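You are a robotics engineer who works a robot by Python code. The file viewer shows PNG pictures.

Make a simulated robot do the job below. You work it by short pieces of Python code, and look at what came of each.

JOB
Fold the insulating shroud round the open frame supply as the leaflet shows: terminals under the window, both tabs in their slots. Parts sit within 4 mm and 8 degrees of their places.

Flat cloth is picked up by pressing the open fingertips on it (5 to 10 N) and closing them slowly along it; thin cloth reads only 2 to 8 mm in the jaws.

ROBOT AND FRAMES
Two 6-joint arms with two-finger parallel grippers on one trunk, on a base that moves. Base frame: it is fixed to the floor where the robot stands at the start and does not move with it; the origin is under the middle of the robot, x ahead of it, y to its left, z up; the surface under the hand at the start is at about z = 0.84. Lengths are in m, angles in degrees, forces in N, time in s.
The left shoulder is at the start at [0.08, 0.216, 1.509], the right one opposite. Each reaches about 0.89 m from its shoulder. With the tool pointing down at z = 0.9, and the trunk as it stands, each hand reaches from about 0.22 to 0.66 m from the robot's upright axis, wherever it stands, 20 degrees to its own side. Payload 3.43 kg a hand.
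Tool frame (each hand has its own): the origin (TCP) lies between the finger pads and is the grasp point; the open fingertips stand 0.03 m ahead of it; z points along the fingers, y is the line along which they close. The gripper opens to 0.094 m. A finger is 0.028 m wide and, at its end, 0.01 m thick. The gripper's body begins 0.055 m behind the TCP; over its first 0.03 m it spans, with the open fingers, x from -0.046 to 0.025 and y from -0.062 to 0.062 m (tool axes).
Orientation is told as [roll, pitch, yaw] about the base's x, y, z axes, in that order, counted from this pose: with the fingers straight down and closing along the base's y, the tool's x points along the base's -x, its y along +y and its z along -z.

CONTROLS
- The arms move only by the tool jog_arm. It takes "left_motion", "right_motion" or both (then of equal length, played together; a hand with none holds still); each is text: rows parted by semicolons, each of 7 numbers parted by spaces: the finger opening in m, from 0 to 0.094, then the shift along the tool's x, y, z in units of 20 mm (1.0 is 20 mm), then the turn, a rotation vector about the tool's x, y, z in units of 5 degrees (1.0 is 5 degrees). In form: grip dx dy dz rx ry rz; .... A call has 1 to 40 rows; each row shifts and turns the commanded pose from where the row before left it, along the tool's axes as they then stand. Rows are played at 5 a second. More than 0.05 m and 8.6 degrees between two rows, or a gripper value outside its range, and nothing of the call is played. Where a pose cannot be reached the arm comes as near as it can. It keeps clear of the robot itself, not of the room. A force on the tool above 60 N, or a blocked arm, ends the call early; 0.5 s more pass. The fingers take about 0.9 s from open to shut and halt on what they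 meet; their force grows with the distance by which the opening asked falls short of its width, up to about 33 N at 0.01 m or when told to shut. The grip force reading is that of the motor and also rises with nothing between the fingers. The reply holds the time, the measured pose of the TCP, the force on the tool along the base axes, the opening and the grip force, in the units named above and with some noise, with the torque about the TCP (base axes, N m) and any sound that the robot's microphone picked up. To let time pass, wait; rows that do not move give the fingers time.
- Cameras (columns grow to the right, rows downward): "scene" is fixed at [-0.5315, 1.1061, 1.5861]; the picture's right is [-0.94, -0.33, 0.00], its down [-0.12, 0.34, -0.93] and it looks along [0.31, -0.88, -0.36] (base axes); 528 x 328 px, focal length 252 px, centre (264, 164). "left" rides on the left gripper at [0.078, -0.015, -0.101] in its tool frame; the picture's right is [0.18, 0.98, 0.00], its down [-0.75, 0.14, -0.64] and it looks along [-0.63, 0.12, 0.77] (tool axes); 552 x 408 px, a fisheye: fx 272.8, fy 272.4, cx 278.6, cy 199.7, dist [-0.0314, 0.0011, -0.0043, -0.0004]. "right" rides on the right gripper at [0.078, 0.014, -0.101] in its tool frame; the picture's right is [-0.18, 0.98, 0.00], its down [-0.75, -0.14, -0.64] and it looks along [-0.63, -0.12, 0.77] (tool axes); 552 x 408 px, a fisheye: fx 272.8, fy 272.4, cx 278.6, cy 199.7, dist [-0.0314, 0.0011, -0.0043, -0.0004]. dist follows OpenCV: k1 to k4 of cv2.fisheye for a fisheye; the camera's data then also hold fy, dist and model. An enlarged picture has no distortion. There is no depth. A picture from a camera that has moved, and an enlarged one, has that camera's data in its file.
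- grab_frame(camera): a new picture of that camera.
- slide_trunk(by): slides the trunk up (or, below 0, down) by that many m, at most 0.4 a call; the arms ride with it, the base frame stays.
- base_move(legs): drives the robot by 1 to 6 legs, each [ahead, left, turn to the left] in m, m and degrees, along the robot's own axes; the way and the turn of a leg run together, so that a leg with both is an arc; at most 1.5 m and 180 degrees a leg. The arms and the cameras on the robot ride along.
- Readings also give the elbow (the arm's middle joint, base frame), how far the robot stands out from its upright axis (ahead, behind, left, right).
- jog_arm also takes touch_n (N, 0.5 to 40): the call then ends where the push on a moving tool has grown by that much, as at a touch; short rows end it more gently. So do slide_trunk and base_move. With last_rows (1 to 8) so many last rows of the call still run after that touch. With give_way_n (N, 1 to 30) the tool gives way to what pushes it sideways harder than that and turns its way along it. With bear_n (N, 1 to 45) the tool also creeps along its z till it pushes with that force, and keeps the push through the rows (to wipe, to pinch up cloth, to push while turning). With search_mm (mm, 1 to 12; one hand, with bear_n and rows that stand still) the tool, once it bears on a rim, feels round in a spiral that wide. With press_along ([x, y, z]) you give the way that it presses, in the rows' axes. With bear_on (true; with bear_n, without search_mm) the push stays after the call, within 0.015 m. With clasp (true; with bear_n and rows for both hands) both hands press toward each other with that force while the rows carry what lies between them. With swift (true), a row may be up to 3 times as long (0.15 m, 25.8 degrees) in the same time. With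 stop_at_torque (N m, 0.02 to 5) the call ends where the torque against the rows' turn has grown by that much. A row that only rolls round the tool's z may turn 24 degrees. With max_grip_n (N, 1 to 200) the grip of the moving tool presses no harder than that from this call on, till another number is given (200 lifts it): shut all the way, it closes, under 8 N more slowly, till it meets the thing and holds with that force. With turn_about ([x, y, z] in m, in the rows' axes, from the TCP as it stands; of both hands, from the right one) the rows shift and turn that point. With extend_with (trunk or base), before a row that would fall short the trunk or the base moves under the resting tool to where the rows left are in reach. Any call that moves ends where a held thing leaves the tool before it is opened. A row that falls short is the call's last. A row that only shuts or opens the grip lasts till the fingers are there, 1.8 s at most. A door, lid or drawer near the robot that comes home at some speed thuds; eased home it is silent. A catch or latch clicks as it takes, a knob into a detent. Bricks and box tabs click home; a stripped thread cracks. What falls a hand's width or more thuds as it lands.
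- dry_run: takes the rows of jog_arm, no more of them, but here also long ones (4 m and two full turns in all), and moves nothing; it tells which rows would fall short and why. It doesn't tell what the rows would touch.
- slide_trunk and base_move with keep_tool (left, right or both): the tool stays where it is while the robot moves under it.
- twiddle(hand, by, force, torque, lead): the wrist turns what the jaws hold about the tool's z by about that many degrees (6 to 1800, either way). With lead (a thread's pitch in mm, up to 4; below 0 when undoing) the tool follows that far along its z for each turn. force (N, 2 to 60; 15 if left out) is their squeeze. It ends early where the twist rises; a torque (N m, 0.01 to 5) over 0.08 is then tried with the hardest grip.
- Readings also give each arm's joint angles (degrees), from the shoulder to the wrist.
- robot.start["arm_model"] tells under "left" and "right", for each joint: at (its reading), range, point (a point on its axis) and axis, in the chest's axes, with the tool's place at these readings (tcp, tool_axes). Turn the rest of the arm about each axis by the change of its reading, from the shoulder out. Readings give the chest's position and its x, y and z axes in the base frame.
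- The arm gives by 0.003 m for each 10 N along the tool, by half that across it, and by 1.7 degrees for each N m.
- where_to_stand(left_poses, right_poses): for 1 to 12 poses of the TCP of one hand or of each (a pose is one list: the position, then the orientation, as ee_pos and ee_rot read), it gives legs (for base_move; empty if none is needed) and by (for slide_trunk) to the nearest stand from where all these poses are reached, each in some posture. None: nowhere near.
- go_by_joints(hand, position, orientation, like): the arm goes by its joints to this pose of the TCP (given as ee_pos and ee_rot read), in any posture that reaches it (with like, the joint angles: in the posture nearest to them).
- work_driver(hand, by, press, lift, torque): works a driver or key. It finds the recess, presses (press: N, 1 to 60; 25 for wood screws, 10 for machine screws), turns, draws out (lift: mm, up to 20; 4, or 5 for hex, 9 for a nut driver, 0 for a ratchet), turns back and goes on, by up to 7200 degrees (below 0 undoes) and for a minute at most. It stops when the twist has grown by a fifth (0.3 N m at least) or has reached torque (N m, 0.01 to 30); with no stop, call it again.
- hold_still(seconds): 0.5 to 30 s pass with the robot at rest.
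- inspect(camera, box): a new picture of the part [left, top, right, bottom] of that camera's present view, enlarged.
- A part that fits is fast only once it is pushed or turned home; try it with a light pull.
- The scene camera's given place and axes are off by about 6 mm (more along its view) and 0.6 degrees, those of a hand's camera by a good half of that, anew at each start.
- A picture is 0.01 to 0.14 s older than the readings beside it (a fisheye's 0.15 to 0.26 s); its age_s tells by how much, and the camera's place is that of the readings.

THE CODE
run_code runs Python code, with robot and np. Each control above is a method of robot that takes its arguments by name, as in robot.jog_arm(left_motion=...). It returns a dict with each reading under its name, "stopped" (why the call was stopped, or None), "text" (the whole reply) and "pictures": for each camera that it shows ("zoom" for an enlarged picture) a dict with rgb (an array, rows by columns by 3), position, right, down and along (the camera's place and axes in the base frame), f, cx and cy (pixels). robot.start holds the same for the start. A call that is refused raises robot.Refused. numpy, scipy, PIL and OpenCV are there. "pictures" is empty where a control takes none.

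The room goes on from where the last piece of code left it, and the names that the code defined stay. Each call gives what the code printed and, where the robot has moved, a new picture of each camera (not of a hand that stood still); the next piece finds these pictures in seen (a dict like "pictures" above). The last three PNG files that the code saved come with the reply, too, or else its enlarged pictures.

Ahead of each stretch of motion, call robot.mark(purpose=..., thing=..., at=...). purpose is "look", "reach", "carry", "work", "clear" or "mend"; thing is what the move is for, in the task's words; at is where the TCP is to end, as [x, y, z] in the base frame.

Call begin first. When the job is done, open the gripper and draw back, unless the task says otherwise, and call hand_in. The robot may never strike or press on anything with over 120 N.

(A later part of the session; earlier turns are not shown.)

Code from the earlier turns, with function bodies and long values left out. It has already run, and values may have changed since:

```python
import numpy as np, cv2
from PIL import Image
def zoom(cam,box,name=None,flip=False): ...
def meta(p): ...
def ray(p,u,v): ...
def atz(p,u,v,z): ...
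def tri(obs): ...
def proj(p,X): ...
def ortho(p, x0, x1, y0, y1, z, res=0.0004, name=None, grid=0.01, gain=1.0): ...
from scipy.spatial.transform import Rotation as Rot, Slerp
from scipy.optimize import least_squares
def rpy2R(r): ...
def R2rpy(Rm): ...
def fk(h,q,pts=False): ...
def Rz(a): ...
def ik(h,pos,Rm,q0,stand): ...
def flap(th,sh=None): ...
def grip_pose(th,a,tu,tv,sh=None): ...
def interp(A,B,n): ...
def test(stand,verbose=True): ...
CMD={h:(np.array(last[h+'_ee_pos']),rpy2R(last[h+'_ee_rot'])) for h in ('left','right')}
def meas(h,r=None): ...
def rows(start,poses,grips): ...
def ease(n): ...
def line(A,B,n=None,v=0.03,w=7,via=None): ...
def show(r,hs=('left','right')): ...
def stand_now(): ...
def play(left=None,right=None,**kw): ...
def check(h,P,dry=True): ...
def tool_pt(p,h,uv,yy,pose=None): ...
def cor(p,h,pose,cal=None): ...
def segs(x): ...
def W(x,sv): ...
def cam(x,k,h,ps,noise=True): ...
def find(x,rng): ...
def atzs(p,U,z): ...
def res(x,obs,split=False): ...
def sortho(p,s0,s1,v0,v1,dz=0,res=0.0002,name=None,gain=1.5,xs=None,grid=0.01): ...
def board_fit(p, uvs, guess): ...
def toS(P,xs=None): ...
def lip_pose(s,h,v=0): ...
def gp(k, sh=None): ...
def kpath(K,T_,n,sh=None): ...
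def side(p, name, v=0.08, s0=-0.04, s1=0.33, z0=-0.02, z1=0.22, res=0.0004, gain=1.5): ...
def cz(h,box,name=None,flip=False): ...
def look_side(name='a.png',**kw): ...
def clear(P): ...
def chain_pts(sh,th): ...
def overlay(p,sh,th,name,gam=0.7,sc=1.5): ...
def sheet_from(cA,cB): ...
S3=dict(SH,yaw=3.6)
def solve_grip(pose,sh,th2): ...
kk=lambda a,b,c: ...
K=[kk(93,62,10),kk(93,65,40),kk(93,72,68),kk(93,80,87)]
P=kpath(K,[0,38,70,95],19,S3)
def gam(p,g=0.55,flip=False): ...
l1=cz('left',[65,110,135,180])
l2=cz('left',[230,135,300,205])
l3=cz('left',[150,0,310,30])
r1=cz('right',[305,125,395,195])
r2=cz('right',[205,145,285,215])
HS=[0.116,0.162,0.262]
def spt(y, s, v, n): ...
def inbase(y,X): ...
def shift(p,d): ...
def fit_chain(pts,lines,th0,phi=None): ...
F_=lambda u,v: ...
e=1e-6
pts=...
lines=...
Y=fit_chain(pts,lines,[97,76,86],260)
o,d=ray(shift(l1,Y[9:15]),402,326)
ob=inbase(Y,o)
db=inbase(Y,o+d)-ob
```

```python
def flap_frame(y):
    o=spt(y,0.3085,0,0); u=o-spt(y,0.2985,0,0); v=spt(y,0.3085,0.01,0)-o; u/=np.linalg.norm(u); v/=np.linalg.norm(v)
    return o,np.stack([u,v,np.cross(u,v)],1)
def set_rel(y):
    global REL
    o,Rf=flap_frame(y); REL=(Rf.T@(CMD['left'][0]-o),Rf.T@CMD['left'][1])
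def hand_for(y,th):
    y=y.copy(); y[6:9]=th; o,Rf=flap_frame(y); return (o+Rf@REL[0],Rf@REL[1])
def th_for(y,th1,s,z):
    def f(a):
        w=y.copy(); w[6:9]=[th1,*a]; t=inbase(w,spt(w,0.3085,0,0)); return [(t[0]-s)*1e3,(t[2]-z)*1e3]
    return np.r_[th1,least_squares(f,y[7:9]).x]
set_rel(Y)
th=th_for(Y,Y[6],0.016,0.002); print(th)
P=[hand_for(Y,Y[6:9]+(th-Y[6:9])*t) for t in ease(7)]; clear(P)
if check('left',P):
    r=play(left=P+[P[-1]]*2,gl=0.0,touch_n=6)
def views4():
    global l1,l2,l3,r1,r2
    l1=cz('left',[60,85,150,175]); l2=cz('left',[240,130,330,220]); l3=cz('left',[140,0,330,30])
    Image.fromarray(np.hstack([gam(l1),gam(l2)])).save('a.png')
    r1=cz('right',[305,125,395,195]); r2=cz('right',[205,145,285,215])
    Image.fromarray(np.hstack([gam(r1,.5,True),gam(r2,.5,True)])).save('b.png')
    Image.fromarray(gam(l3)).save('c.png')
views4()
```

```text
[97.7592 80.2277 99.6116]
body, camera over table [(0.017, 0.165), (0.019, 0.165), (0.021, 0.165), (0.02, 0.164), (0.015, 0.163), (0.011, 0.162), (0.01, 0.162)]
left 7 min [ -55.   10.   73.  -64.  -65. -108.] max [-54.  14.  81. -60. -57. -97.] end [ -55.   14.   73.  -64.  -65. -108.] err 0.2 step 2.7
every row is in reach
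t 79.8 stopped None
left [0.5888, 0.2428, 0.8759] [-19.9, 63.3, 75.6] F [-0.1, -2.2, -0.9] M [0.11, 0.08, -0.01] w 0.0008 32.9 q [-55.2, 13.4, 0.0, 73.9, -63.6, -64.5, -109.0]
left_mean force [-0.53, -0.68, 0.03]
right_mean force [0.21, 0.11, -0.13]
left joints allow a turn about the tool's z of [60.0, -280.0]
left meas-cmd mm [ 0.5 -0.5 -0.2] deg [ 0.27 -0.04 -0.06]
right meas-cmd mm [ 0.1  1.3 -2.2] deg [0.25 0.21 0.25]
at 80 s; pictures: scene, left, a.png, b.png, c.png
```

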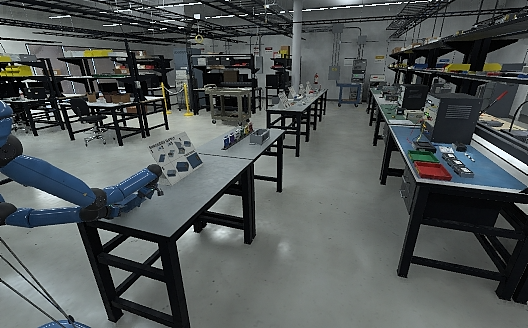

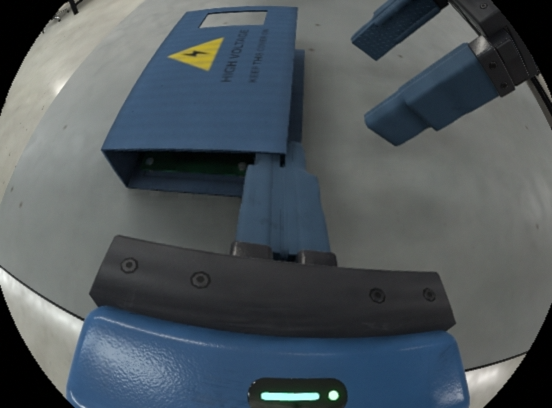

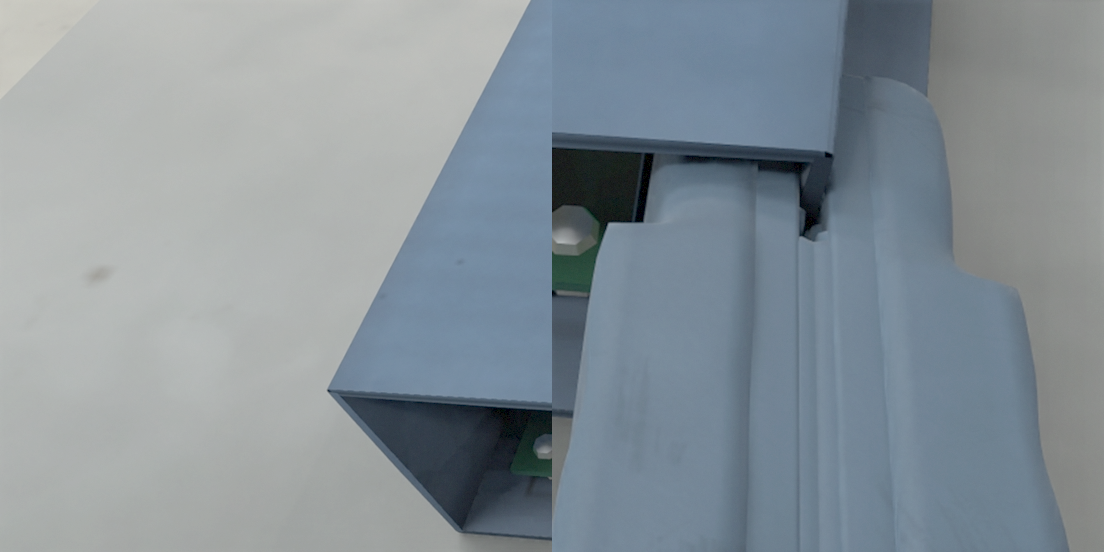

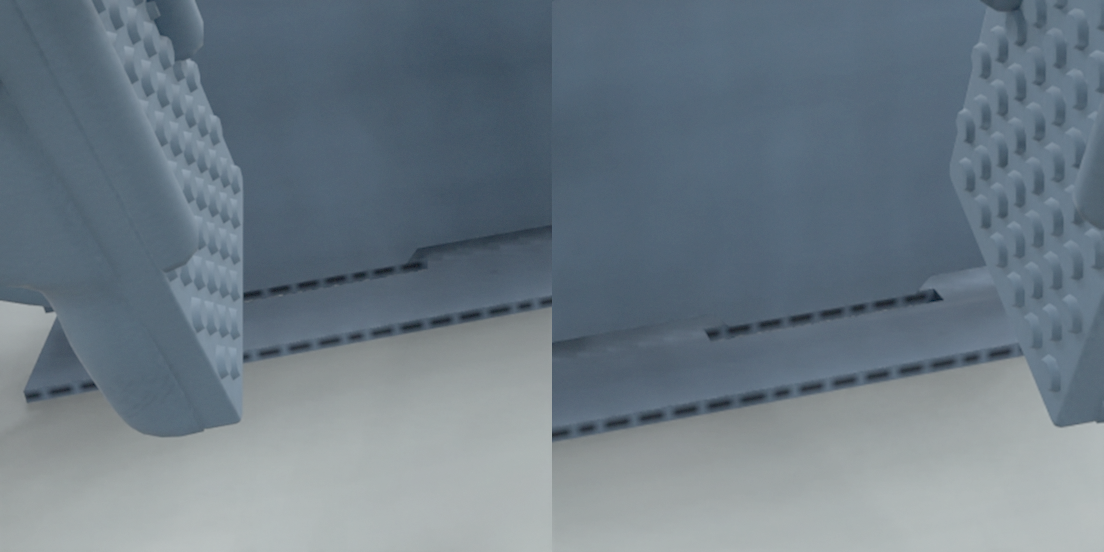

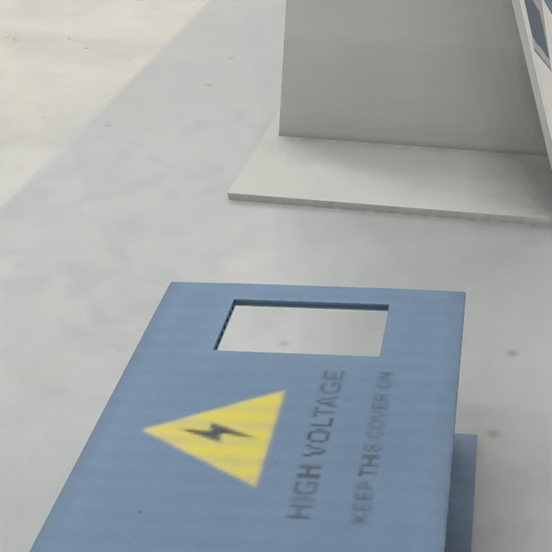

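```python
pts=[(0,l1,(461,531),(0.116,.08,0)),(0,l1,(332,389),(0.162+e,.08,-1)),(0,l1,(327,391),(0.162-e,.08,-1)),(0,l1,(528,494),(0.1045,.0703,1)),
(0,l2,(274,152),(0.262-e,.08,-1)),(0,l2,(282,157),(0.262+e,.08,-1)),
(0,l3,(170,282),(0.162+e,-.08,-1)),(0,l3,(465,291),(0.262-e,-.08,-1)),(0,l3,(233,299),(0.186,-.07,-1)),(0,l3,(389,305),(0.238,-.07,-1)),(0,l3,(380,357),(0.238,-.04,-1)),(0,l3,(213,349),(0.186,-.04,-1)),(0,l3,(477,434),(0,-.08,1)),
(1,r1,F_(24,390),(0,.08,1)),(1,r1,F_(426,258),(.018,.027,1)),(1,r1,F_(427,268),(.014,.027,1)),(1,r1,F_(418,248),(.3062,.028,-1)),(1,r1,F_(407,263),(.3085,.030,-1)),
(1,r2,F_(153,329),(.018,-.027,1)),(1,r2,F_(160,341),(.014,-.027,1)),(1,r2,F_(384,288),(.018,-.057,1)),(1,r2,F_(392,299),(.014,-.057,1)),
(1,r2,F_(155,315),(.3062,-.028,-1)),(1,r2,F_(172,328),(.3085,-.030,-1)),(1,r2,F_(367,292),(.3085,-.054,-1)),(1,r2,F_(380,275),(.3062,-.056,-1))]
lines=[(0,l1,(551,535),(0,.08,1),(.116,.08,1)),(0,l2,(10,413),(0,.08,1),(.116,.08,1)),(0,l2,(381,0),(0,.08,1),(0,-.08,1)),(0,l2,(376,95),(0,.08,1),(0,-.08,1)),
(1,r2,F_(0,428),(0,.08,1),(0,-.08,1)),(1,r2,F_(463,344),(0,.08,1),(0,-.08,1)),(0,l2,(269,216),(.2621,.08,-1),(.306,.08,-1))]
Y=fit_chain(pts,lines,[97,80,99],277)
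```

```text
base [ 0.6977  0.1537  0.8399 -0.0356  0.2085  3.465 ] angles [97.6808 81.1261 99.9628] 278.7696582716556
cams [ 0.0006  0.0015  0.0003 -0.1036  0.005  -0.057  -0.0006 -0.0015 -0.0003
  0.1148  0.0234 -0.0526]
res [-0.2  0.5 -2.6 -0.3  0.4  1.   1.4 -1.9 -0.1 -1.   2.7  1.9  2.3 -1.5
 -1.9  0.1  1.5  0.   0.7 -0.8 -1.  -0.1 -0.8  2.3  0.6  0.3  0.5 -0.5
 -0.9  1.1 -0.5 -0.6  0.3  0.1  0.4  0.1  1.   0.5  0.6 -0.3  1.2  0.3
 -0.5 -0.6 -3.4  0.6 -3.1  0.7  1.4 -0.9  0.1 -0.4  1.7 -2.4  0.6  0.7
  0.   0.  -0.8  0.4  1.   0.2 -0.3  0.  -0.2 -0.4 -1.  -0.2  0.4  0.1
 -0.2 -0.  -0.   0.1  0.5]
sd [0.0012 0.0015 0.0013 0.2259 0.2845 0.26   0.1949 0.181  0.4827]
tab tip in base [0.017  0.     0.0007]
at 80 s; pictures: none, as the robot has not moved
```

```python
set_rel(Y)
P=[hand_for(Y,th_for(Y,Y[6],s,z)) for s,z in [(0.0162,0.0002),(0.016,-0.001),(0.016,-0.0022),(0.016,-0.003)]]
r=play(left=P+[P[-1]]*3,gl=0.0,touch_n=10)
print(r['text'][:400])
views4()
```

```text
t 81.4 stopped None
left [0.5876, 0.2435, 0.8734] [-17.9, 63.9, 77.2] F [-1.8, -0.7, 2.5] M [0.12, 0.02, -0.06] w 0.0008 33.3 q [-55.2, 13.4, 0.0, 73.5, -63.8, -63.9, -107.8]
left_mean force [-1.66, -0.85, 2.49]
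right_mean force [-0.16, -0.15, -0.36]
left joints allow a turn about the tool's z of [60.0, -280.0]
heard click, click
left meas-cmd mm [-0.4  0.3  0.9] deg [-0.03 -0.22 -0.26]
right meas-cmd mm [-0.1  1.5 -2.1] deg [0.16 0.21 0.2 ]
t: 81.4
left_ee_pos: [0.5876, 0.2435, 0.8734]
left_ee_rot: [-17.9, 63.9, 77.2]
left_wrist_force: [-1.8, -0.7, 2.5]
left_mean force: [-1.66, -0.85, 2.49]
left_moment: [0.12, 0.02, -0.06]
left_gripper_width: 0.0008
left_grip_force: 33.3
left_joint angles: [-55.2, 13.4, 0.0, 73.5, -63.8, -63.9, -107.8]
left_elbow: [0.8264, 0.6069, 1.0145]
right_ee_pos: [0.522, 0.1462, 0.8993]
right_ee_rot: [0.1, -30.
at 81 s; pictures: scene, a.png, b.png, c.png
```

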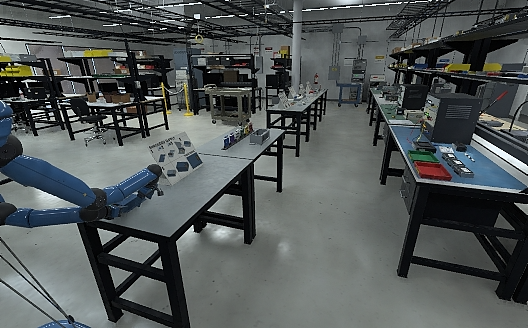

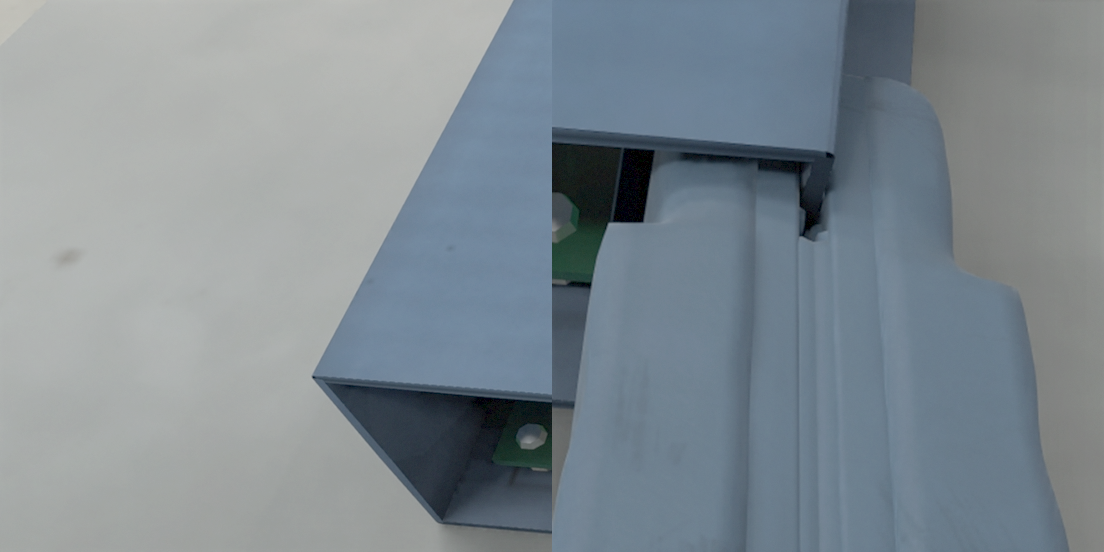

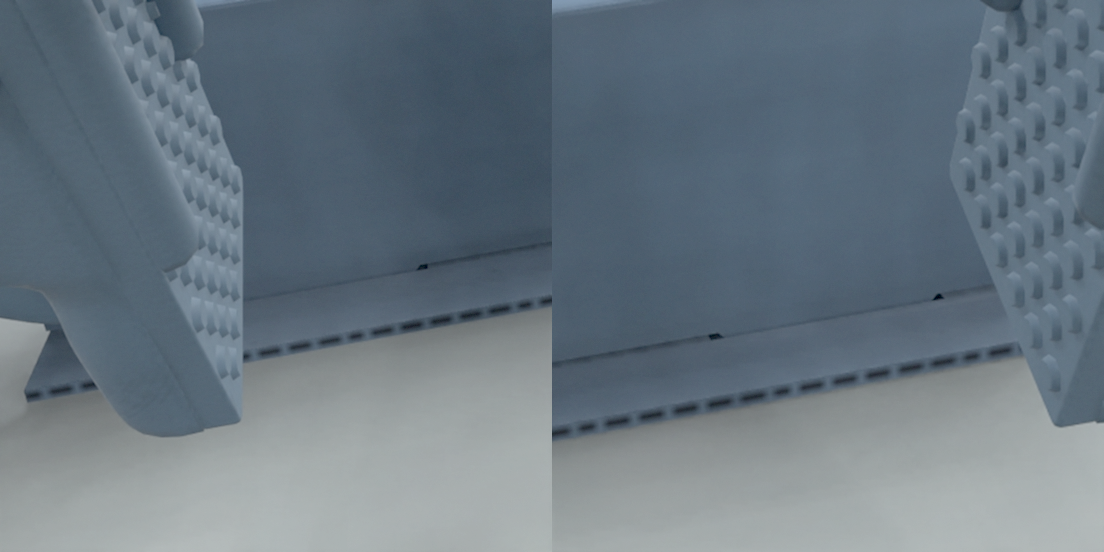

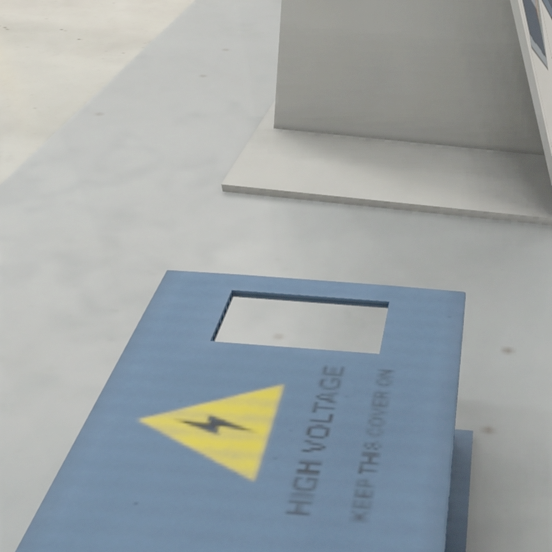

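```python
P=[hand_for(Y,th_for(Y,Y[6]+(88.5-Y[6])*t,0.016,-0.003)) for t in ease(6)]; clear(P)
if check('left',P):
    r=play(left=P+[P[-1]]*3,gl=0.0,touch_n=8)
views4(); look_side('a.png',s0=-0.02,s1=0.14,z0=-0.02,z1=0.08,res=0.0002);
```

```text
body, camera over table [(0.008, 0.158), (0.01, 0.158), (0.012, 0.158), (0.015, 0.158), (0.014, 0.157), (0.014, 0.157)]
left 6 min [ -55.   11.   73.  -64.  -64. -108.] max [ -54.   13.   77.  -62.  -60. -101.] end [ -54.   11.   77.  -62.  -60. -101.] err 0.1 step 1.5
every row is in reach
t 83.5 stopped None
left [0.5898, 0.2445, 0.8767] [-1.0, 65.0, 92.5] F [-3.7, 0.1, 9.6] M [0.13, -0.96, -0.03] w 0.0015 32.8 q [-54.1, 11.1, 0.0, 77.1, -62.1, -60.5, -103.3]
left_mean force [-3.07, -0.39, 9.23]
right_mean force [-0.19, -0.09, -0.02]
left joints allow a turn about the tool's z of [70.0, -270.0]
left meas-cmd mm [-3.7  0.9  4. ] deg [ 0.05 -1.95 -0.21]
right meas-cmd mm [-0.5  2.7 -1.9] deg [0.16 0.21 0.2 ]
at 84 s; pictures: scene, left, b.png, c.png, a.png
```

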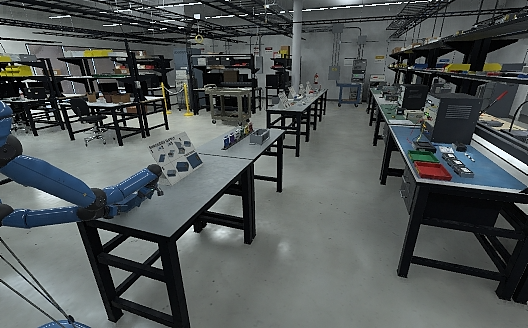

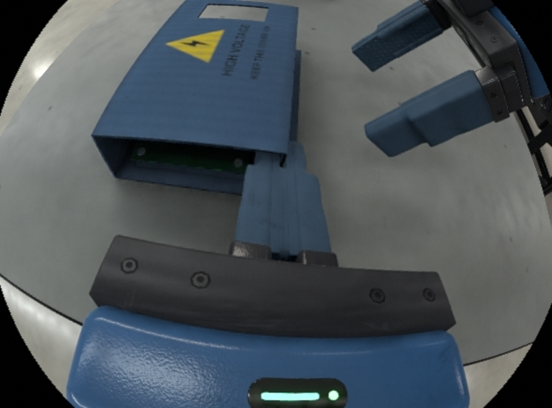

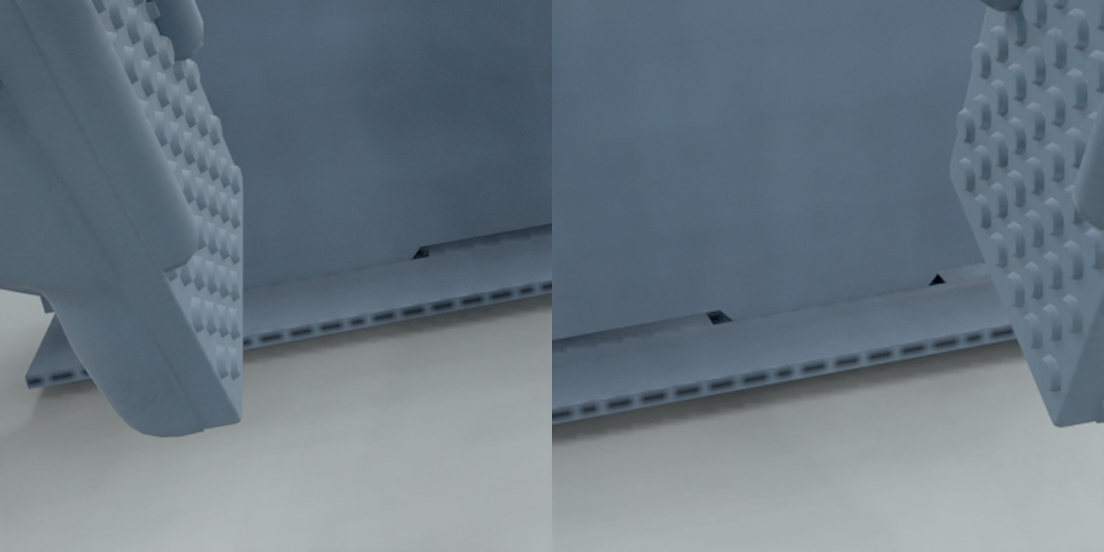

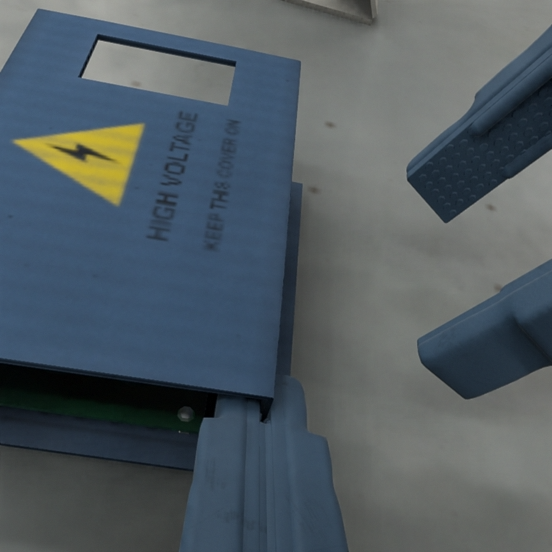

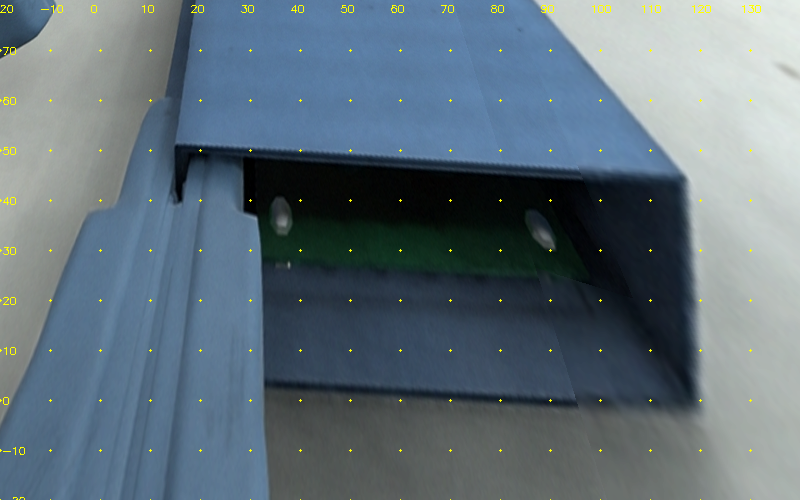

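```python
views4()
l1=cz('left',[80,115,160,195]); Image.fromarray(np.hstack([gam(l1),gam(l2)])).save('a.png')
```

```text
at 84 s; pictures: b.png, c.png, a.png
```

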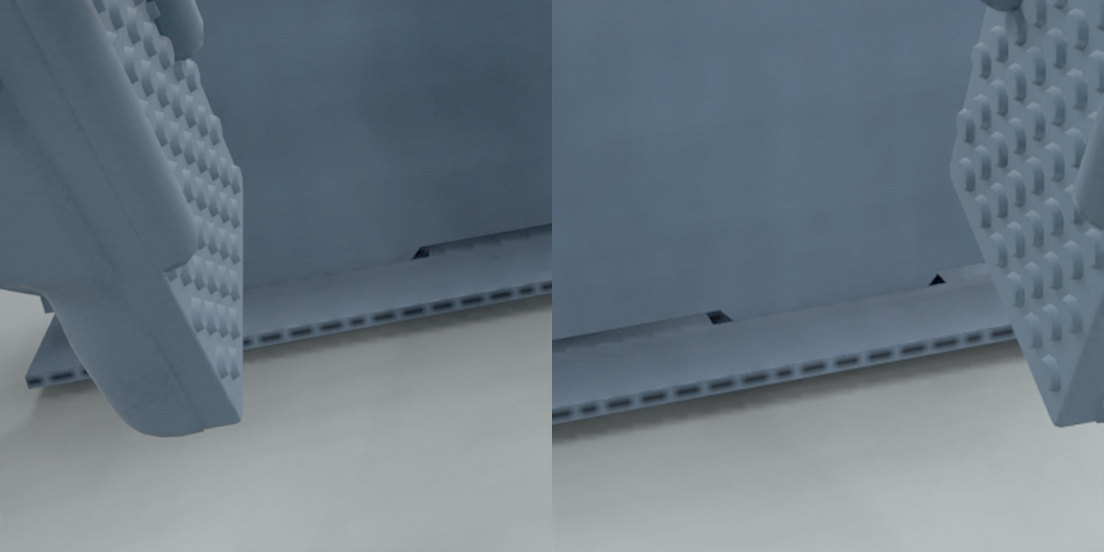

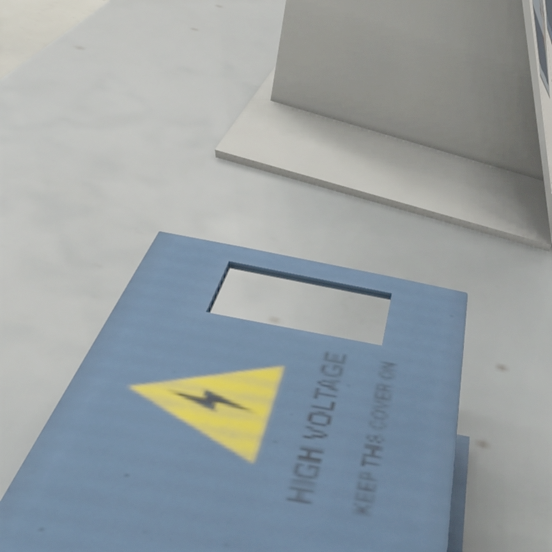

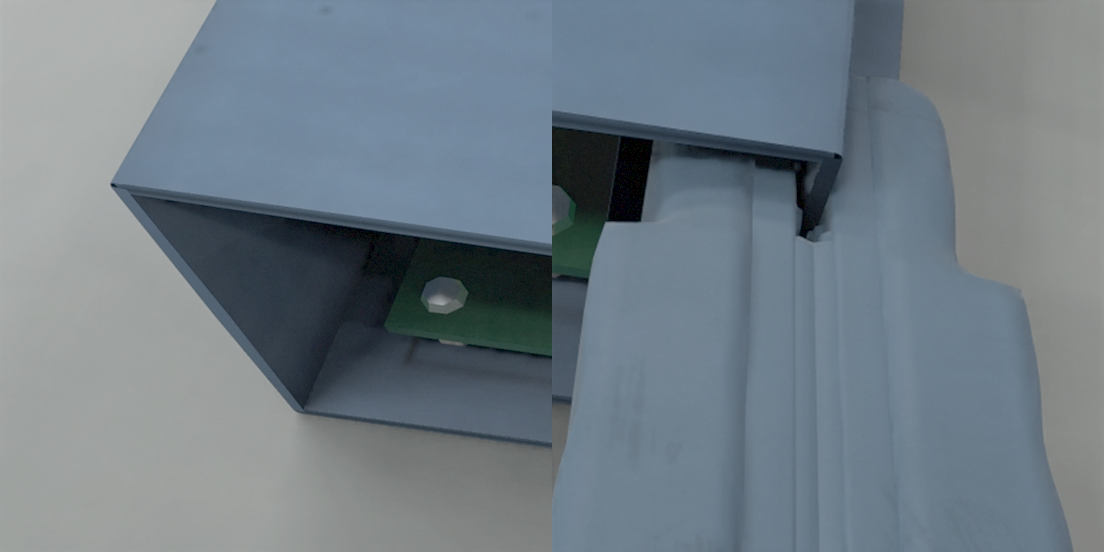

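```python
pts=[(0,l1,(300,410),(0.116,.08,0)),(0,l1,(116,183),(0.162+e,.08,-1)),(0,l1,(110,185),(0.162-e,.08,-1)),(0,l1,(407,361),(0.1045,.0703,1)),
(0,l2,(283,153),(0.262-e,.08,-1)),(0,l2,(291,158),(0.262+e,.08,-1)),
(0,l3,(160,231),(0.162+e,-.08,-1)),(0,l3,(467,293),(0.262-e,-.08,-1)),(0,l3,(229,261),(0.186,-.07,-1)),(0,l3,(392,294),(0.238,-.07,-1)),(0,l3,(383,345),(0.238,-.04,-1)),(0,l3,(206,311),(0.186,-.04,-1)),(0,l3,(469,437),(0,-.08,1)),
(1,r1,F_(25,377),(0,.08,1)),(1,r1,F_(429,257),(.014,.027,1)),(1,r1,F_(421,246),(.3062,.028,-1)),
(1,r2,F_(154,313),(.018,-.027,1)),(1,r2,F_(161,325),(.014,-.027,1)),(1,r2,F_(394,283),(.014,-.057,1)),
(1,r2,F_(166,310),(.3062,-.028,-1)),(1,r2,F_(387,271),(.3062,-.056,-1))]
lines=[(0,l1,(551,439),(0,.08,1),(.116,.08,1)),(0,l2,(10,398),(0,.08,1),(.116,.08,1)),(0,l2,(352,0),(0,.08,1),(0,-.08,1)),(0,l2,(347,78),(0,.08,1),(0,-.08,1)),
(1,r2,F_(0,411),(0,.08,1),(0,-.08,1)),(1,r2,F_(455,326),(0,.08,1),(0,-.08,1)),(0,l2,(265,226),(.2621,.08,-1),(.306,.08,-1))]
Y2=fit_chain(pts,lines,[95,84,96],274)
```

```text
base [ 0.6978  0.1547  0.8409 -0.3473  1.047   3.5033] angles [94.9542 84.1564 94.3071] 273.4176684511111
cams [ 0.0006  0.0007 -0.     -0.0067 -0.0694  0.1028 -0.0006 -0.0007 -0.0001
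  0.038   0.0384 -0.1396]
res [-0.2  0.1 -1.  -1.6  0.   0.6  1.  -1.4 -0.4 -0.7  1.3  2.2  0.8 -0.7
 -1.2 -1.4  0.5  0.4  0.3 -0.5 -1.5  1.6  0.3  2.2  0.7 -0.8 -0.1 -0.2
 -0.4  0.1  0.5  0.3  0.6  0.1  0.2 -0.4 -0.2 -0.5 -0.9  0.4  0.1  0.4
  1.9 -1.4  0.7  0.8  0.3 -0.4  0.8  0.4  0.5 -0.  -0.  -0.2  0.3 -0.4
 -0.5 -0.1  0.1  0.1 -0.5  0.2 -0.2  0.5 -0.5]
sd [0.0012 0.0014 0.0013 0.2222 0.2882 0.2656 0.1824 0.1641 0.5733]
tab tip in base [ 0.0148 -0.     -0.    ]
at 84 s; pictures: none, as the robot has not moved
```

```python
P=[hand_for(Y,th_for(Y,88.5+(95.5-88.5)*t,0.016,-0.003+0.0006*t)) for t in ease(5)]
r=play(left=P+[P[-1]]*3,gl=0.0)
views4()
l1=cz('left',[85,120,165,200]); Image.fromarray(np.hstack([gam(l1),gam(l2)])).save('a.png')
```

```text
t 85.2 stopped None
left [0.5886, 0.2428, 0.8747] [-11.3, 64.4, 83.6] F [-0.7, 0.0, 2.0] M [0.13, 0.21, -0.04] w 0.0007 33.1 q [-54.9, 12.7, 0.0, 74.6, -63.1, -62.9, -105.7]
left_mean force [-0.33, -0.45, 2.59]
right_mean force [-0.27, -0.15, 0.0]
left joints allow a turn about the tool's z of [60.0, -270.0]
left meas-cmd mm [-0.7 -0.5  1.5] deg [0.08 0.56 0.2 ]
right meas-cmd mm [-0.1  2.2 -2.1] deg [0.16 0.21 0.2 ]
at 85 s; pictures: scene, left, b.png, c.png, a.png
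```

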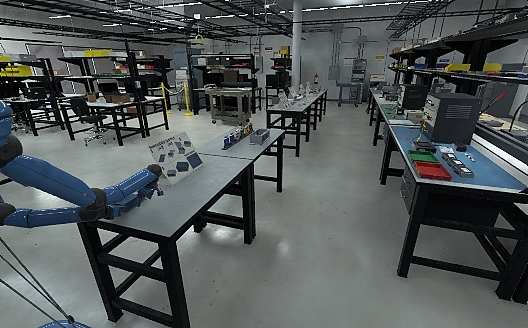

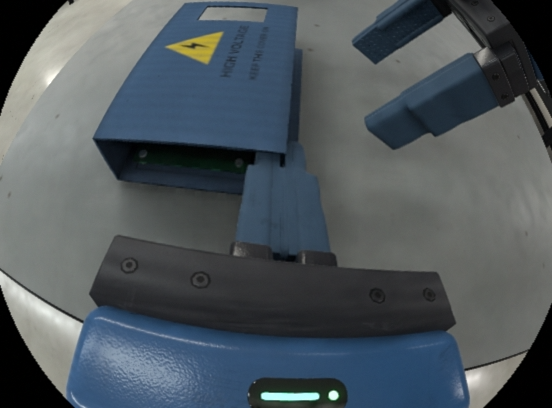

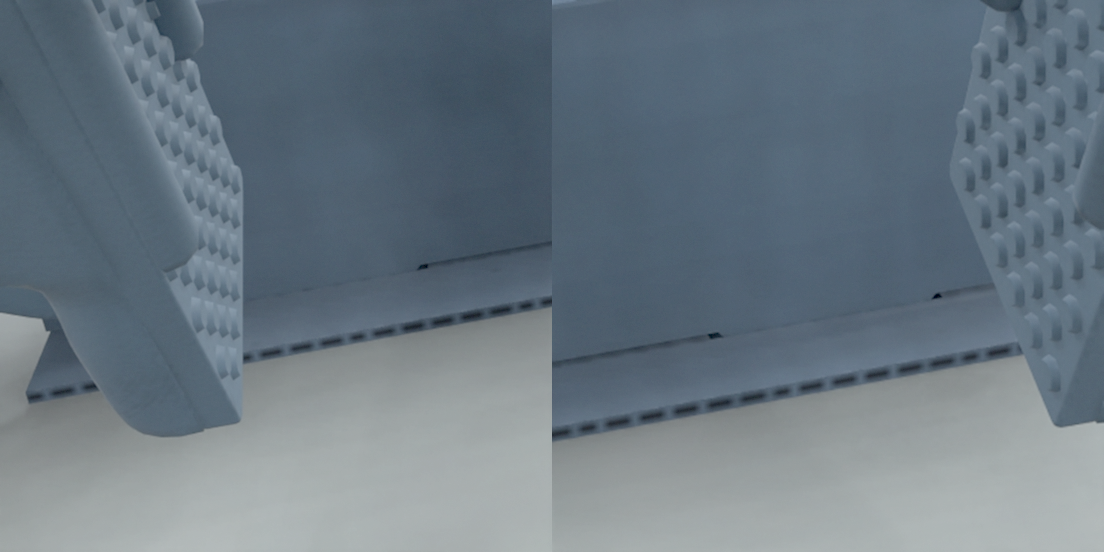

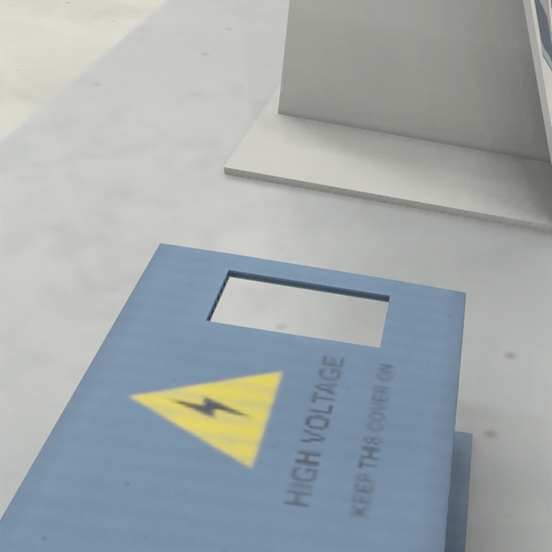

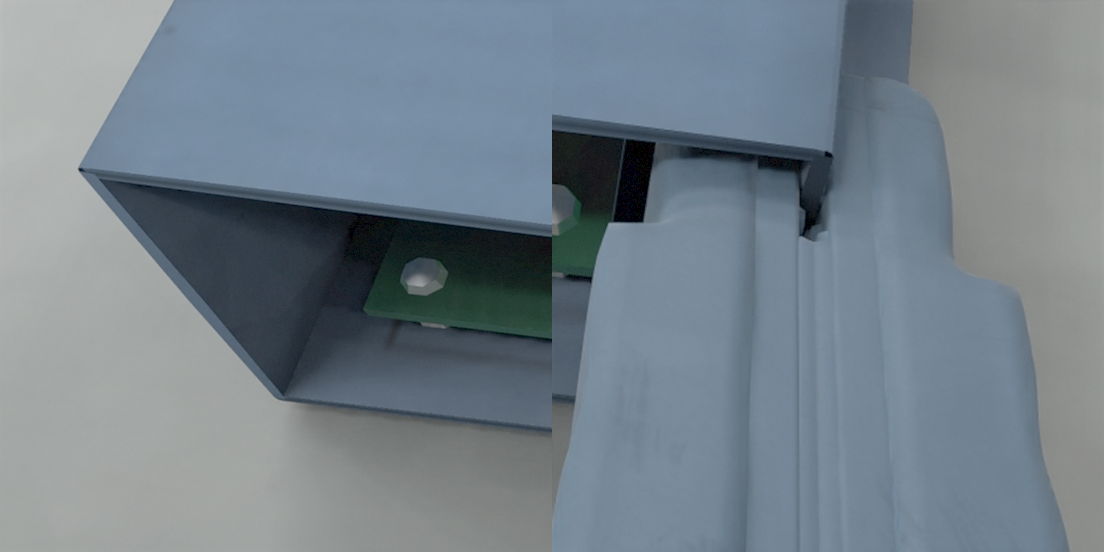

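```python
pts=[(0,l1,(281,398),(0.116,.08,0)),(0,l1,(84,169),(0.162+e,.08,-1)),(0,l1,(78,171),(0.162-e,.08,-1)),(0,l1,(387,347),(0.1045,.0703,1)),
(0,l2,(274,151),(0.262-e,.08,-1)),(0,l2,(282,156),(0.262+e,.08,-1)),
(0,l3,(161,243),(0.162+e,-.08,-1)),(0,l3,(466,292),(0.262-e,-.08,-1)),(0,l3,(228,269),(0.186,-.07,-1)),(0,l3,(390,296),(0.238,-.07,-1)),(0,l3,(381,347),(0.238,-.04,-1)),(0,l3,(206,320),(0.186,-.04,-1)),(0,l3,(472,433),(0,-.08,1)),
(1,r1,F_(27,392),(0,.08,1)),(1,r1,F_(429,269),(.014,.027,1)),(1,r1,F_(422,264),(.3062,.028,-1)),
(1,r2,F_(159,340),(.014,-.027,1)),(1,r2,F_(391,298),(.014,-.057,1)),
(1,r2,F_(165,332),(.3062,-.028,-1)),(1,r2,F_(385,292),(.3062,-.056,-1))]
lines=[(0,l1,(551,425),(0,.08,1),(.116,.08,1)),(0,l2,(10,396),(0,.08,1),(.116,.08,1)),(0,l2,(361,0),(0,.08,1),(0,-.08,1)),(0,l2,(357,82),(0,.08,1),(0,-.08,1)),
(1,r2,F_(0,427),(0,.08,1),(0,-.08,1)),(1,r2,F_(463,343),(0,.08,1),(0,-.08,1)),(0,l2,(267,220),(.2621,.08,-1),(.306,.08,-1))]
Y3=fit_chain(pts,lines,[95,84,96],275)
```

```text
base [ 0.6982  0.155   0.8422 -0.0847 -0.9049  3.842 ] angles [95.5671 84.0721 93.9913] 273.63046489411954
cams [ 0.0007  0.0009 -0.0001 -0.004   0.0124  0.0957 -0.0007 -0.0009 -0.0002
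  0.0447  0.0258 -0.1392]
res [-0.4  0.5 -1.1 -1.4  0.2  0.8  1.9 -2.2  0.2 -0.8  2.3  2.   0.7 -1.1
 -1.9 -1.5  1.3  1.1  0.6 -0.9 -1.5  1.2 -0.2  1.3  0.7 -0.   0.  -0.1
 -0.2  0.6  0.5  0.   0.3  0.1  0.2 -0.  -1.   0.2  0.1 -0.4  2.  -0.8
  0.4  1.1 -0.6  0.1 -0.8  0.5  0.6 -0.1 -0.   0.   0.3 -0.5 -0.6 -0.1
  0.1  0.1 -0.5  0.6 -0.  -0.5 -0.2]
sd [0.0012 0.0014 0.0013 0.2231 0.291  0.2638 0.1889 0.1767 0.5533]
tab tip in base [ 0.0145 -0.     -0.001 ]
at 85 s; pictures: none, as the robot has not moved
```

```python
def repose(p,old,new):
    q=dict(p); D=new[1]@old[1].T; q['position']=new[0]+D@(p['position']-old[0])
    for k in ('right','down','along'): q[k]=D@p[k]
    return q
pc=(np.array([0.5876,0.2435,0.8734]),rpy2R([-17.9,63.9,77.2]))
m1=repose(cz('left',[60,85,150,175]),meas('left'),pc); m2=repose(l2,meas('left'),pc); m3=repose(l3,meas('left'),pc)
pts=[(0,m1,(440,522),(0.116,.08,0)),(0,m1,(317,376),(0.162+e,.08,-1)),(0,m1,(312,378),(0.162-e,.08,-1)),(0,m1,(511,485),(0.1045,.0703,1)),
(0,m2,(274,151),(0.262-e,.08,-1)),(0,m2,(282,156),(0.262+e,.08,-1)),
(0,m3,(167,270),(0.162+e,-.08,-1)),(0,m3,(465,292),(0.262-e,-.08,-1)),(0,m3,(231,290),(0.186,-.07,-1)),(0,m3,(389,302),(0.238,-.07,-1)),(0,m3,(380,353),(0.238,-.04,-1)),(0,m3,(210,340),(0.186,-.04,-1)),(0,m3,(473,431),(0,-.08,1)),
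(1,r1,F_(25,391),(0,.08,1)),(1,r1,F_(428,269),(.014,.027,1)),(1,r1,F_(421,265),(.3062,.028,-1)),
(1,r2,F_(160,340),(.014,-.027,1)),(1,r2,F_(392,298),(.014,-.057,1)),
(1,r2,F_(166,333),(.3062,-.028,-1)),(1,r2,F_(386,293),(.3062,-.056,-1))]
lines=[(0,m1,(551,528),(0,.08,1),(.116,.08,1)),(0,m2,(10,403),(0,.08,1),(.116,.08,1)),(0,m2,(364,0),(0,.08,1),(0,-.08,1)),(0,m2,(360,83),(0,.08,1),(0,-.08,1)),
(1,r2,F_(0,427),(0,.08,1),(0,-.08,1)),(1,r2,F_(463,343),(0,.08,1),(0,-.08,1)),(0,m2,(269,216),(.2621,.08,-1),(.306,.08,-1))]
Yc=fit_chain(pts,lines,[97,82,97],277)
p=cz('left',[100,140,260,210],'a.png')
p=cz('right',[170,100,420,260]); Image.fromarray(gam(p,0.6,True)).save('b.png'); zoom('scene',[95,180,140,212],'c.png');
```

```text
base [ 0.6979  0.1546  0.8401 -0.3126  0.0033  3.4668] angles [99.0838 80.4042 97.47  ] 276.9580551262485
cams [ 0.0005  0.0007  0.0005 -0.0095 -0.0432  0.0871 -0.0005 -0.0007 -0.0005
 -0.0176  0.0983 -0.1193]
res [ 1.1  0.5 -2.8 -0.9 -0.2  0.3  0.9 -2.   0.  -0.7  2.6  2.1  1.4 -0.9
 -1.8 -1.8  1.4  0.2  0.7 -0.6 -1.1  1.6  0.   2.4 -0.3 -0.1 -0.1 -0.2
 -0.3  0.3  0.6  0.2  0.7 -0.2  0.  -0.3 -0.7  0.3 -0.3 -0.2  2.2 -1.3
  0.7  1.3 -0.2  0.3 -0.2  0.3  0.4  0.3 -0.  -0.1  0.3 -0.3 -0.4 -0.4
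 -0.1  0.3 -0.4  0.  -0.2  0.  -0. ]
sd [0.0012 0.0014 0.0013 0.2228 0.2914 0.2634 0.1879 0.1828 0.5367]
tab tip in base [ 0.0144 -0.     -0.0008]
at 85 s; pictures: a.png, b.png, c.png
```

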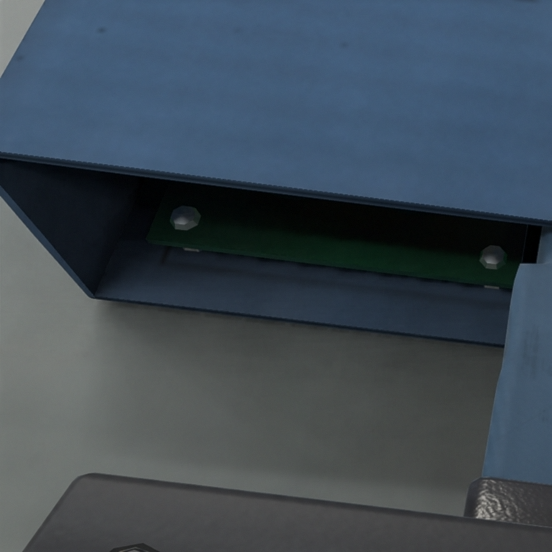

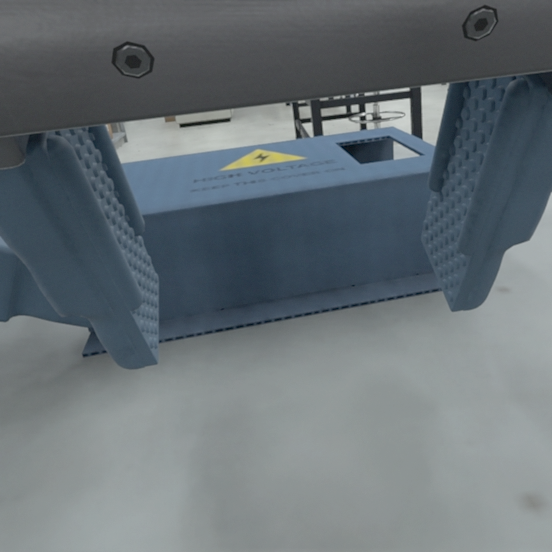

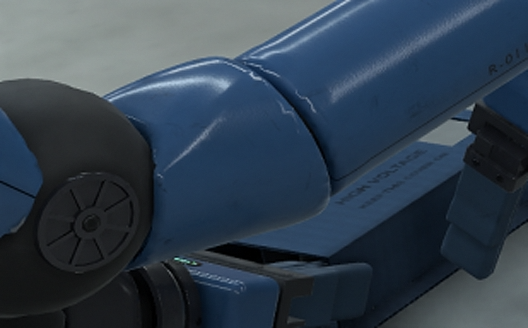

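```python
P=[hand_for(Y,th_for(Y,95.5+(85.5-95.5)*t,0.016,-0.0024-0.0006*t)) for t in ease(9)]; clear(P)
if check('left',P):
    r=play(left=P+[P[-1]]*3,gl=0.0,touch_n=10)
views4()
l1=cz('left',[75,110,155,190]); Image.fromarray(np.hstack([gam(l1),gam(l2)])).save('a.png')
```

```text
body, camera over table [(0.01, 0.159), (0.011, 0.159), (0.013, 0.158), (0.014, 0.158), (0.015, 0.157), (0.013, 0.157), (0.012, 0.156), (0.011, 0.156), (0.01, 0.155)]
left 9 min [ -55.   10.   74.  -63.  -63. -106.] max [-53.  13.  78. -61. -58. -99.] end [-53.  10.  78. -61. -58. -99.] err 0.1 step 1.2
every row is in reach
t 87.8 stopped None
left [0.5943, 0.2439, 0.8756] [10.7, 64.6, 103.1] F [-2.0, 0.9, 6.0] M [0.09, 0.06, -0.06] w 0.0007 33.2 q [-53.4, 9.7, 0.0, 78.7, -61.1, -58.0, -99.8]
left_mean force [-2.08, 1.09, 5.47]
right_mean force [0.13, -0.04, 0.19]
left joints allow a turn about the tool's z of [70.0, -270.0]
left meas-cmd mm [-1.   0.2  3. ] deg [-0.06  0.07 -0.2 ]
right meas-cmd mm [-0.3  2.6 -1.9] deg [0.16 0.21 0.2 ]
at 88 s; pictures: scene, left, b.png, c.png, a.png
```

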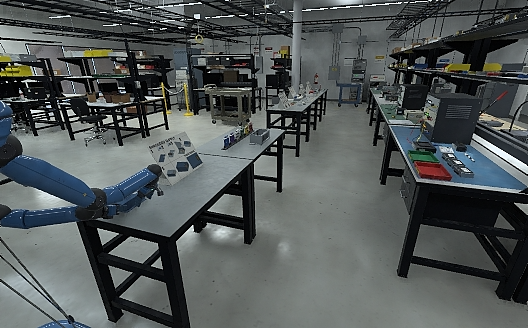

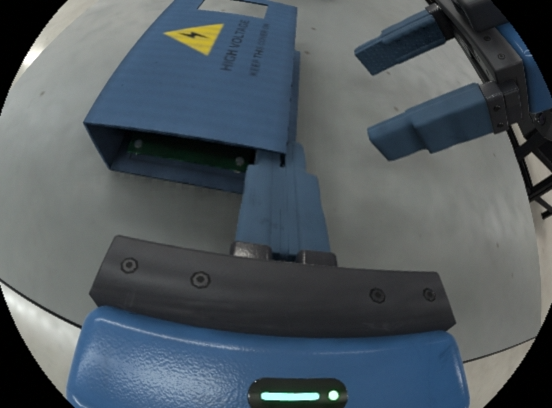

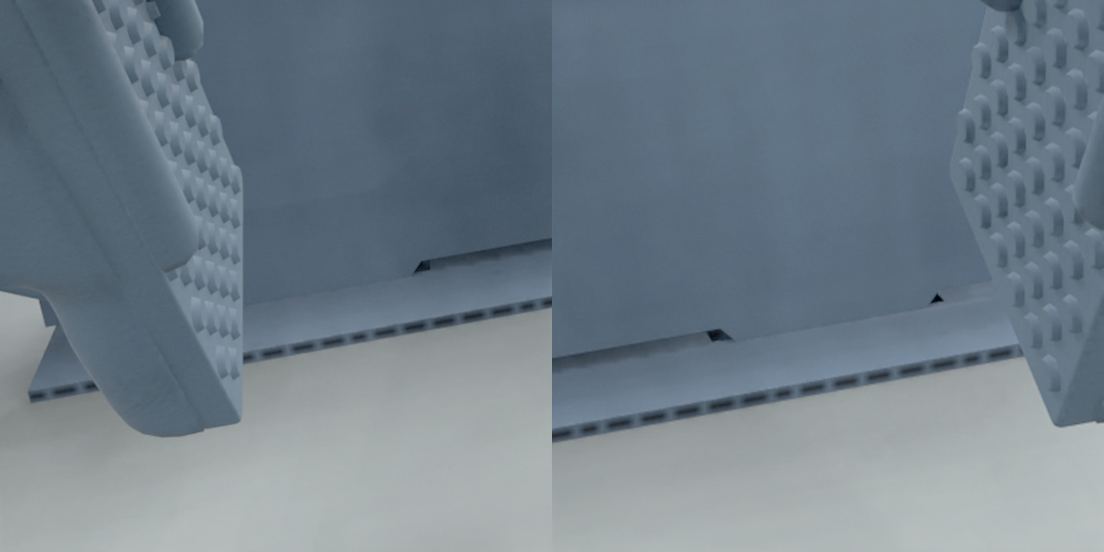

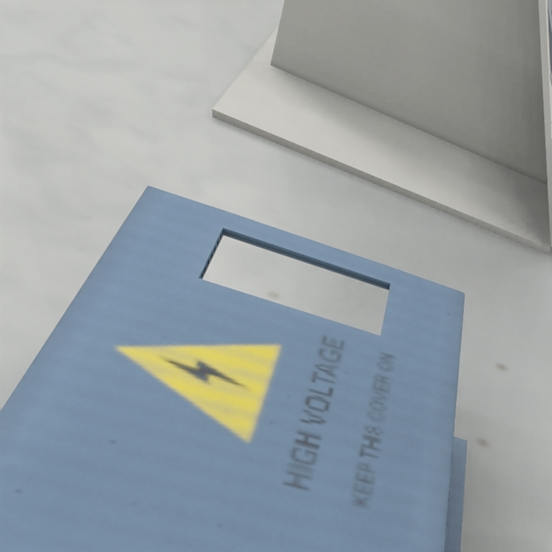

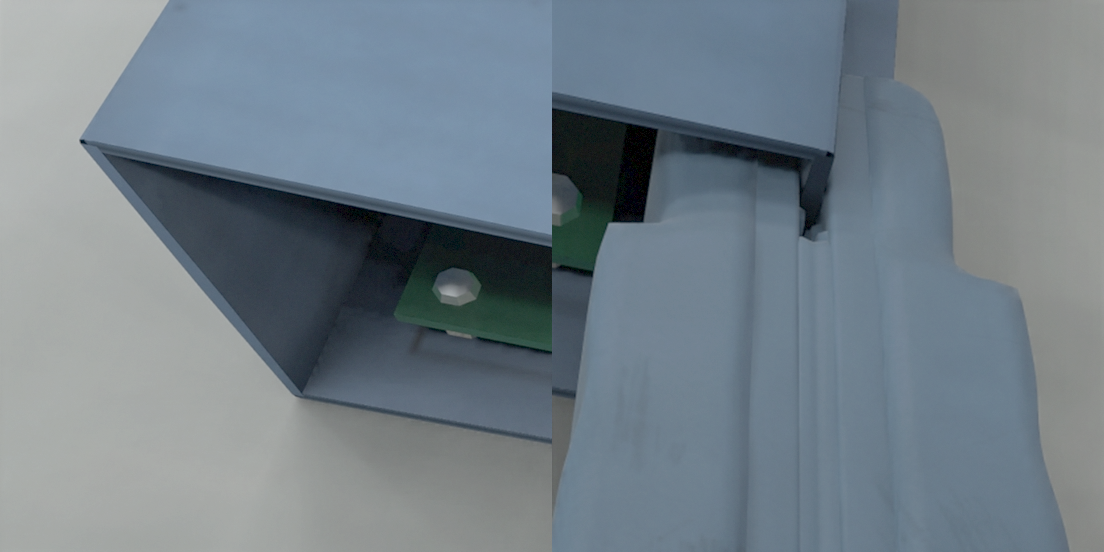

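```python
pts=[(0,l1,(299,396),(0.116,.08,0)),(0,l1,(85,139),(0.162+e,.08,-1)),(0,l1,(79,141),(0.162-e,.08,-1)),(0,l1,(413,353),(0.1045,.0703,1)),
(0,l2,(275,151),(0.262-e,.08,-1)),(0,l2,(283,157),(0.262+e,.08,-1)),
(0,l3,(149,185),(0.162+e,-.08,-1)),(0,l3,(464,293),(0.262-e,-.08,-1)),(0,l3,(222,228),(0.186,-.07,-1)),(0,l3,(390,284),(0.238,-.07,-1)),(0,l3,(380,336),(0.238,-.04,-1)),(0,l3,(198,277),(0.186,-.04,-1)),(0,l3,(467,440),(0,-.08,1)),
(1,r1,F_(28,391),(0,.08,1)),(1,r1,F_(430,270),(.014,.027,1)),(1,r1,F_(422,261),(.3062,.028,-1)),
(1,r2,F_(161,343),(.014,-.027,1)),(1,r2,F_(393,301),(.014,-.057,1)),
(1,r2,F_(166,329),(.3062,-.028,-1)),(1,r2,F_(388,289),(.3062,-.056,-1))]
lines=[(0,l1,(551,437),(0,.08,1),(.116,.08,1)),(0,l2,(10,391),(0,.08,1),(.116,.08,1)),(0,l2,(347,0),(0,.08,1),(0,-.08,1)),(0,l2,(342,78),(0,.08,1),(0,-.08,1)),
(1,r2,F_(0,429),(0,.08,1),(0,-.08,1)),(1,r2,F_(463,345),(0,.08,1),(0,-.08,1)),(0,l2,(268,220),(.2621,.08,-1),(.306,.08,-1))]
Y4=fit_chain(pts,lines,[88,91,86],265)
a=cz('right',[312,150,347,185]); b=cz('right',[222,165,272,200])
Image.fromarray(np.hstack([gam(a,.5,True),gam(b,.5,True)])).save('b.png')
```

```text
base [ 0.6981  0.1548  0.8408 -0.0504 -0.1175  3.712 ] angles [88.0708 91.1698 85.6134] 264.85400427062535
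cams [ 0.0006  0.0011 -0.      0.0052 -0.0157  0.0468 -0.0006 -0.0011 -0.0001
  0.026   0.0201 -0.1314]
res [-0.1 -0.4 -0.9 -0.7 -0.5  2.1  1.1 -2.8  0.4 -0.5  1.4  1.5 -0.4 -0.2
 -1.3 -1.4  1.1 -0.3  0.4  0.1  0.2  0.4  0.4  2.4  0.1  0.4  0.  -0.3
 -0.3  0.4  0.5  0.1  0.6  0.3  0.4 -0.1 -1.6  0.2 -0.  -0.5  0.9 -1.5
  0.4  0.4 -0.2 -0.  -1.2  0.4  0.7 -0.   0.  -0.1  0.2 -0.4 -0.7 -0.1
  0.1  0.1 -0.4  0.2 -0.  -0.1 -0. ]
sd [0.0012 0.0014 0.0012 0.2228 0.286  0.2609 0.1756 0.1528 0.6628]
tab tip in base [ 0.0134  0.     -0.    ]
at 88 s; pictures: b.png
```

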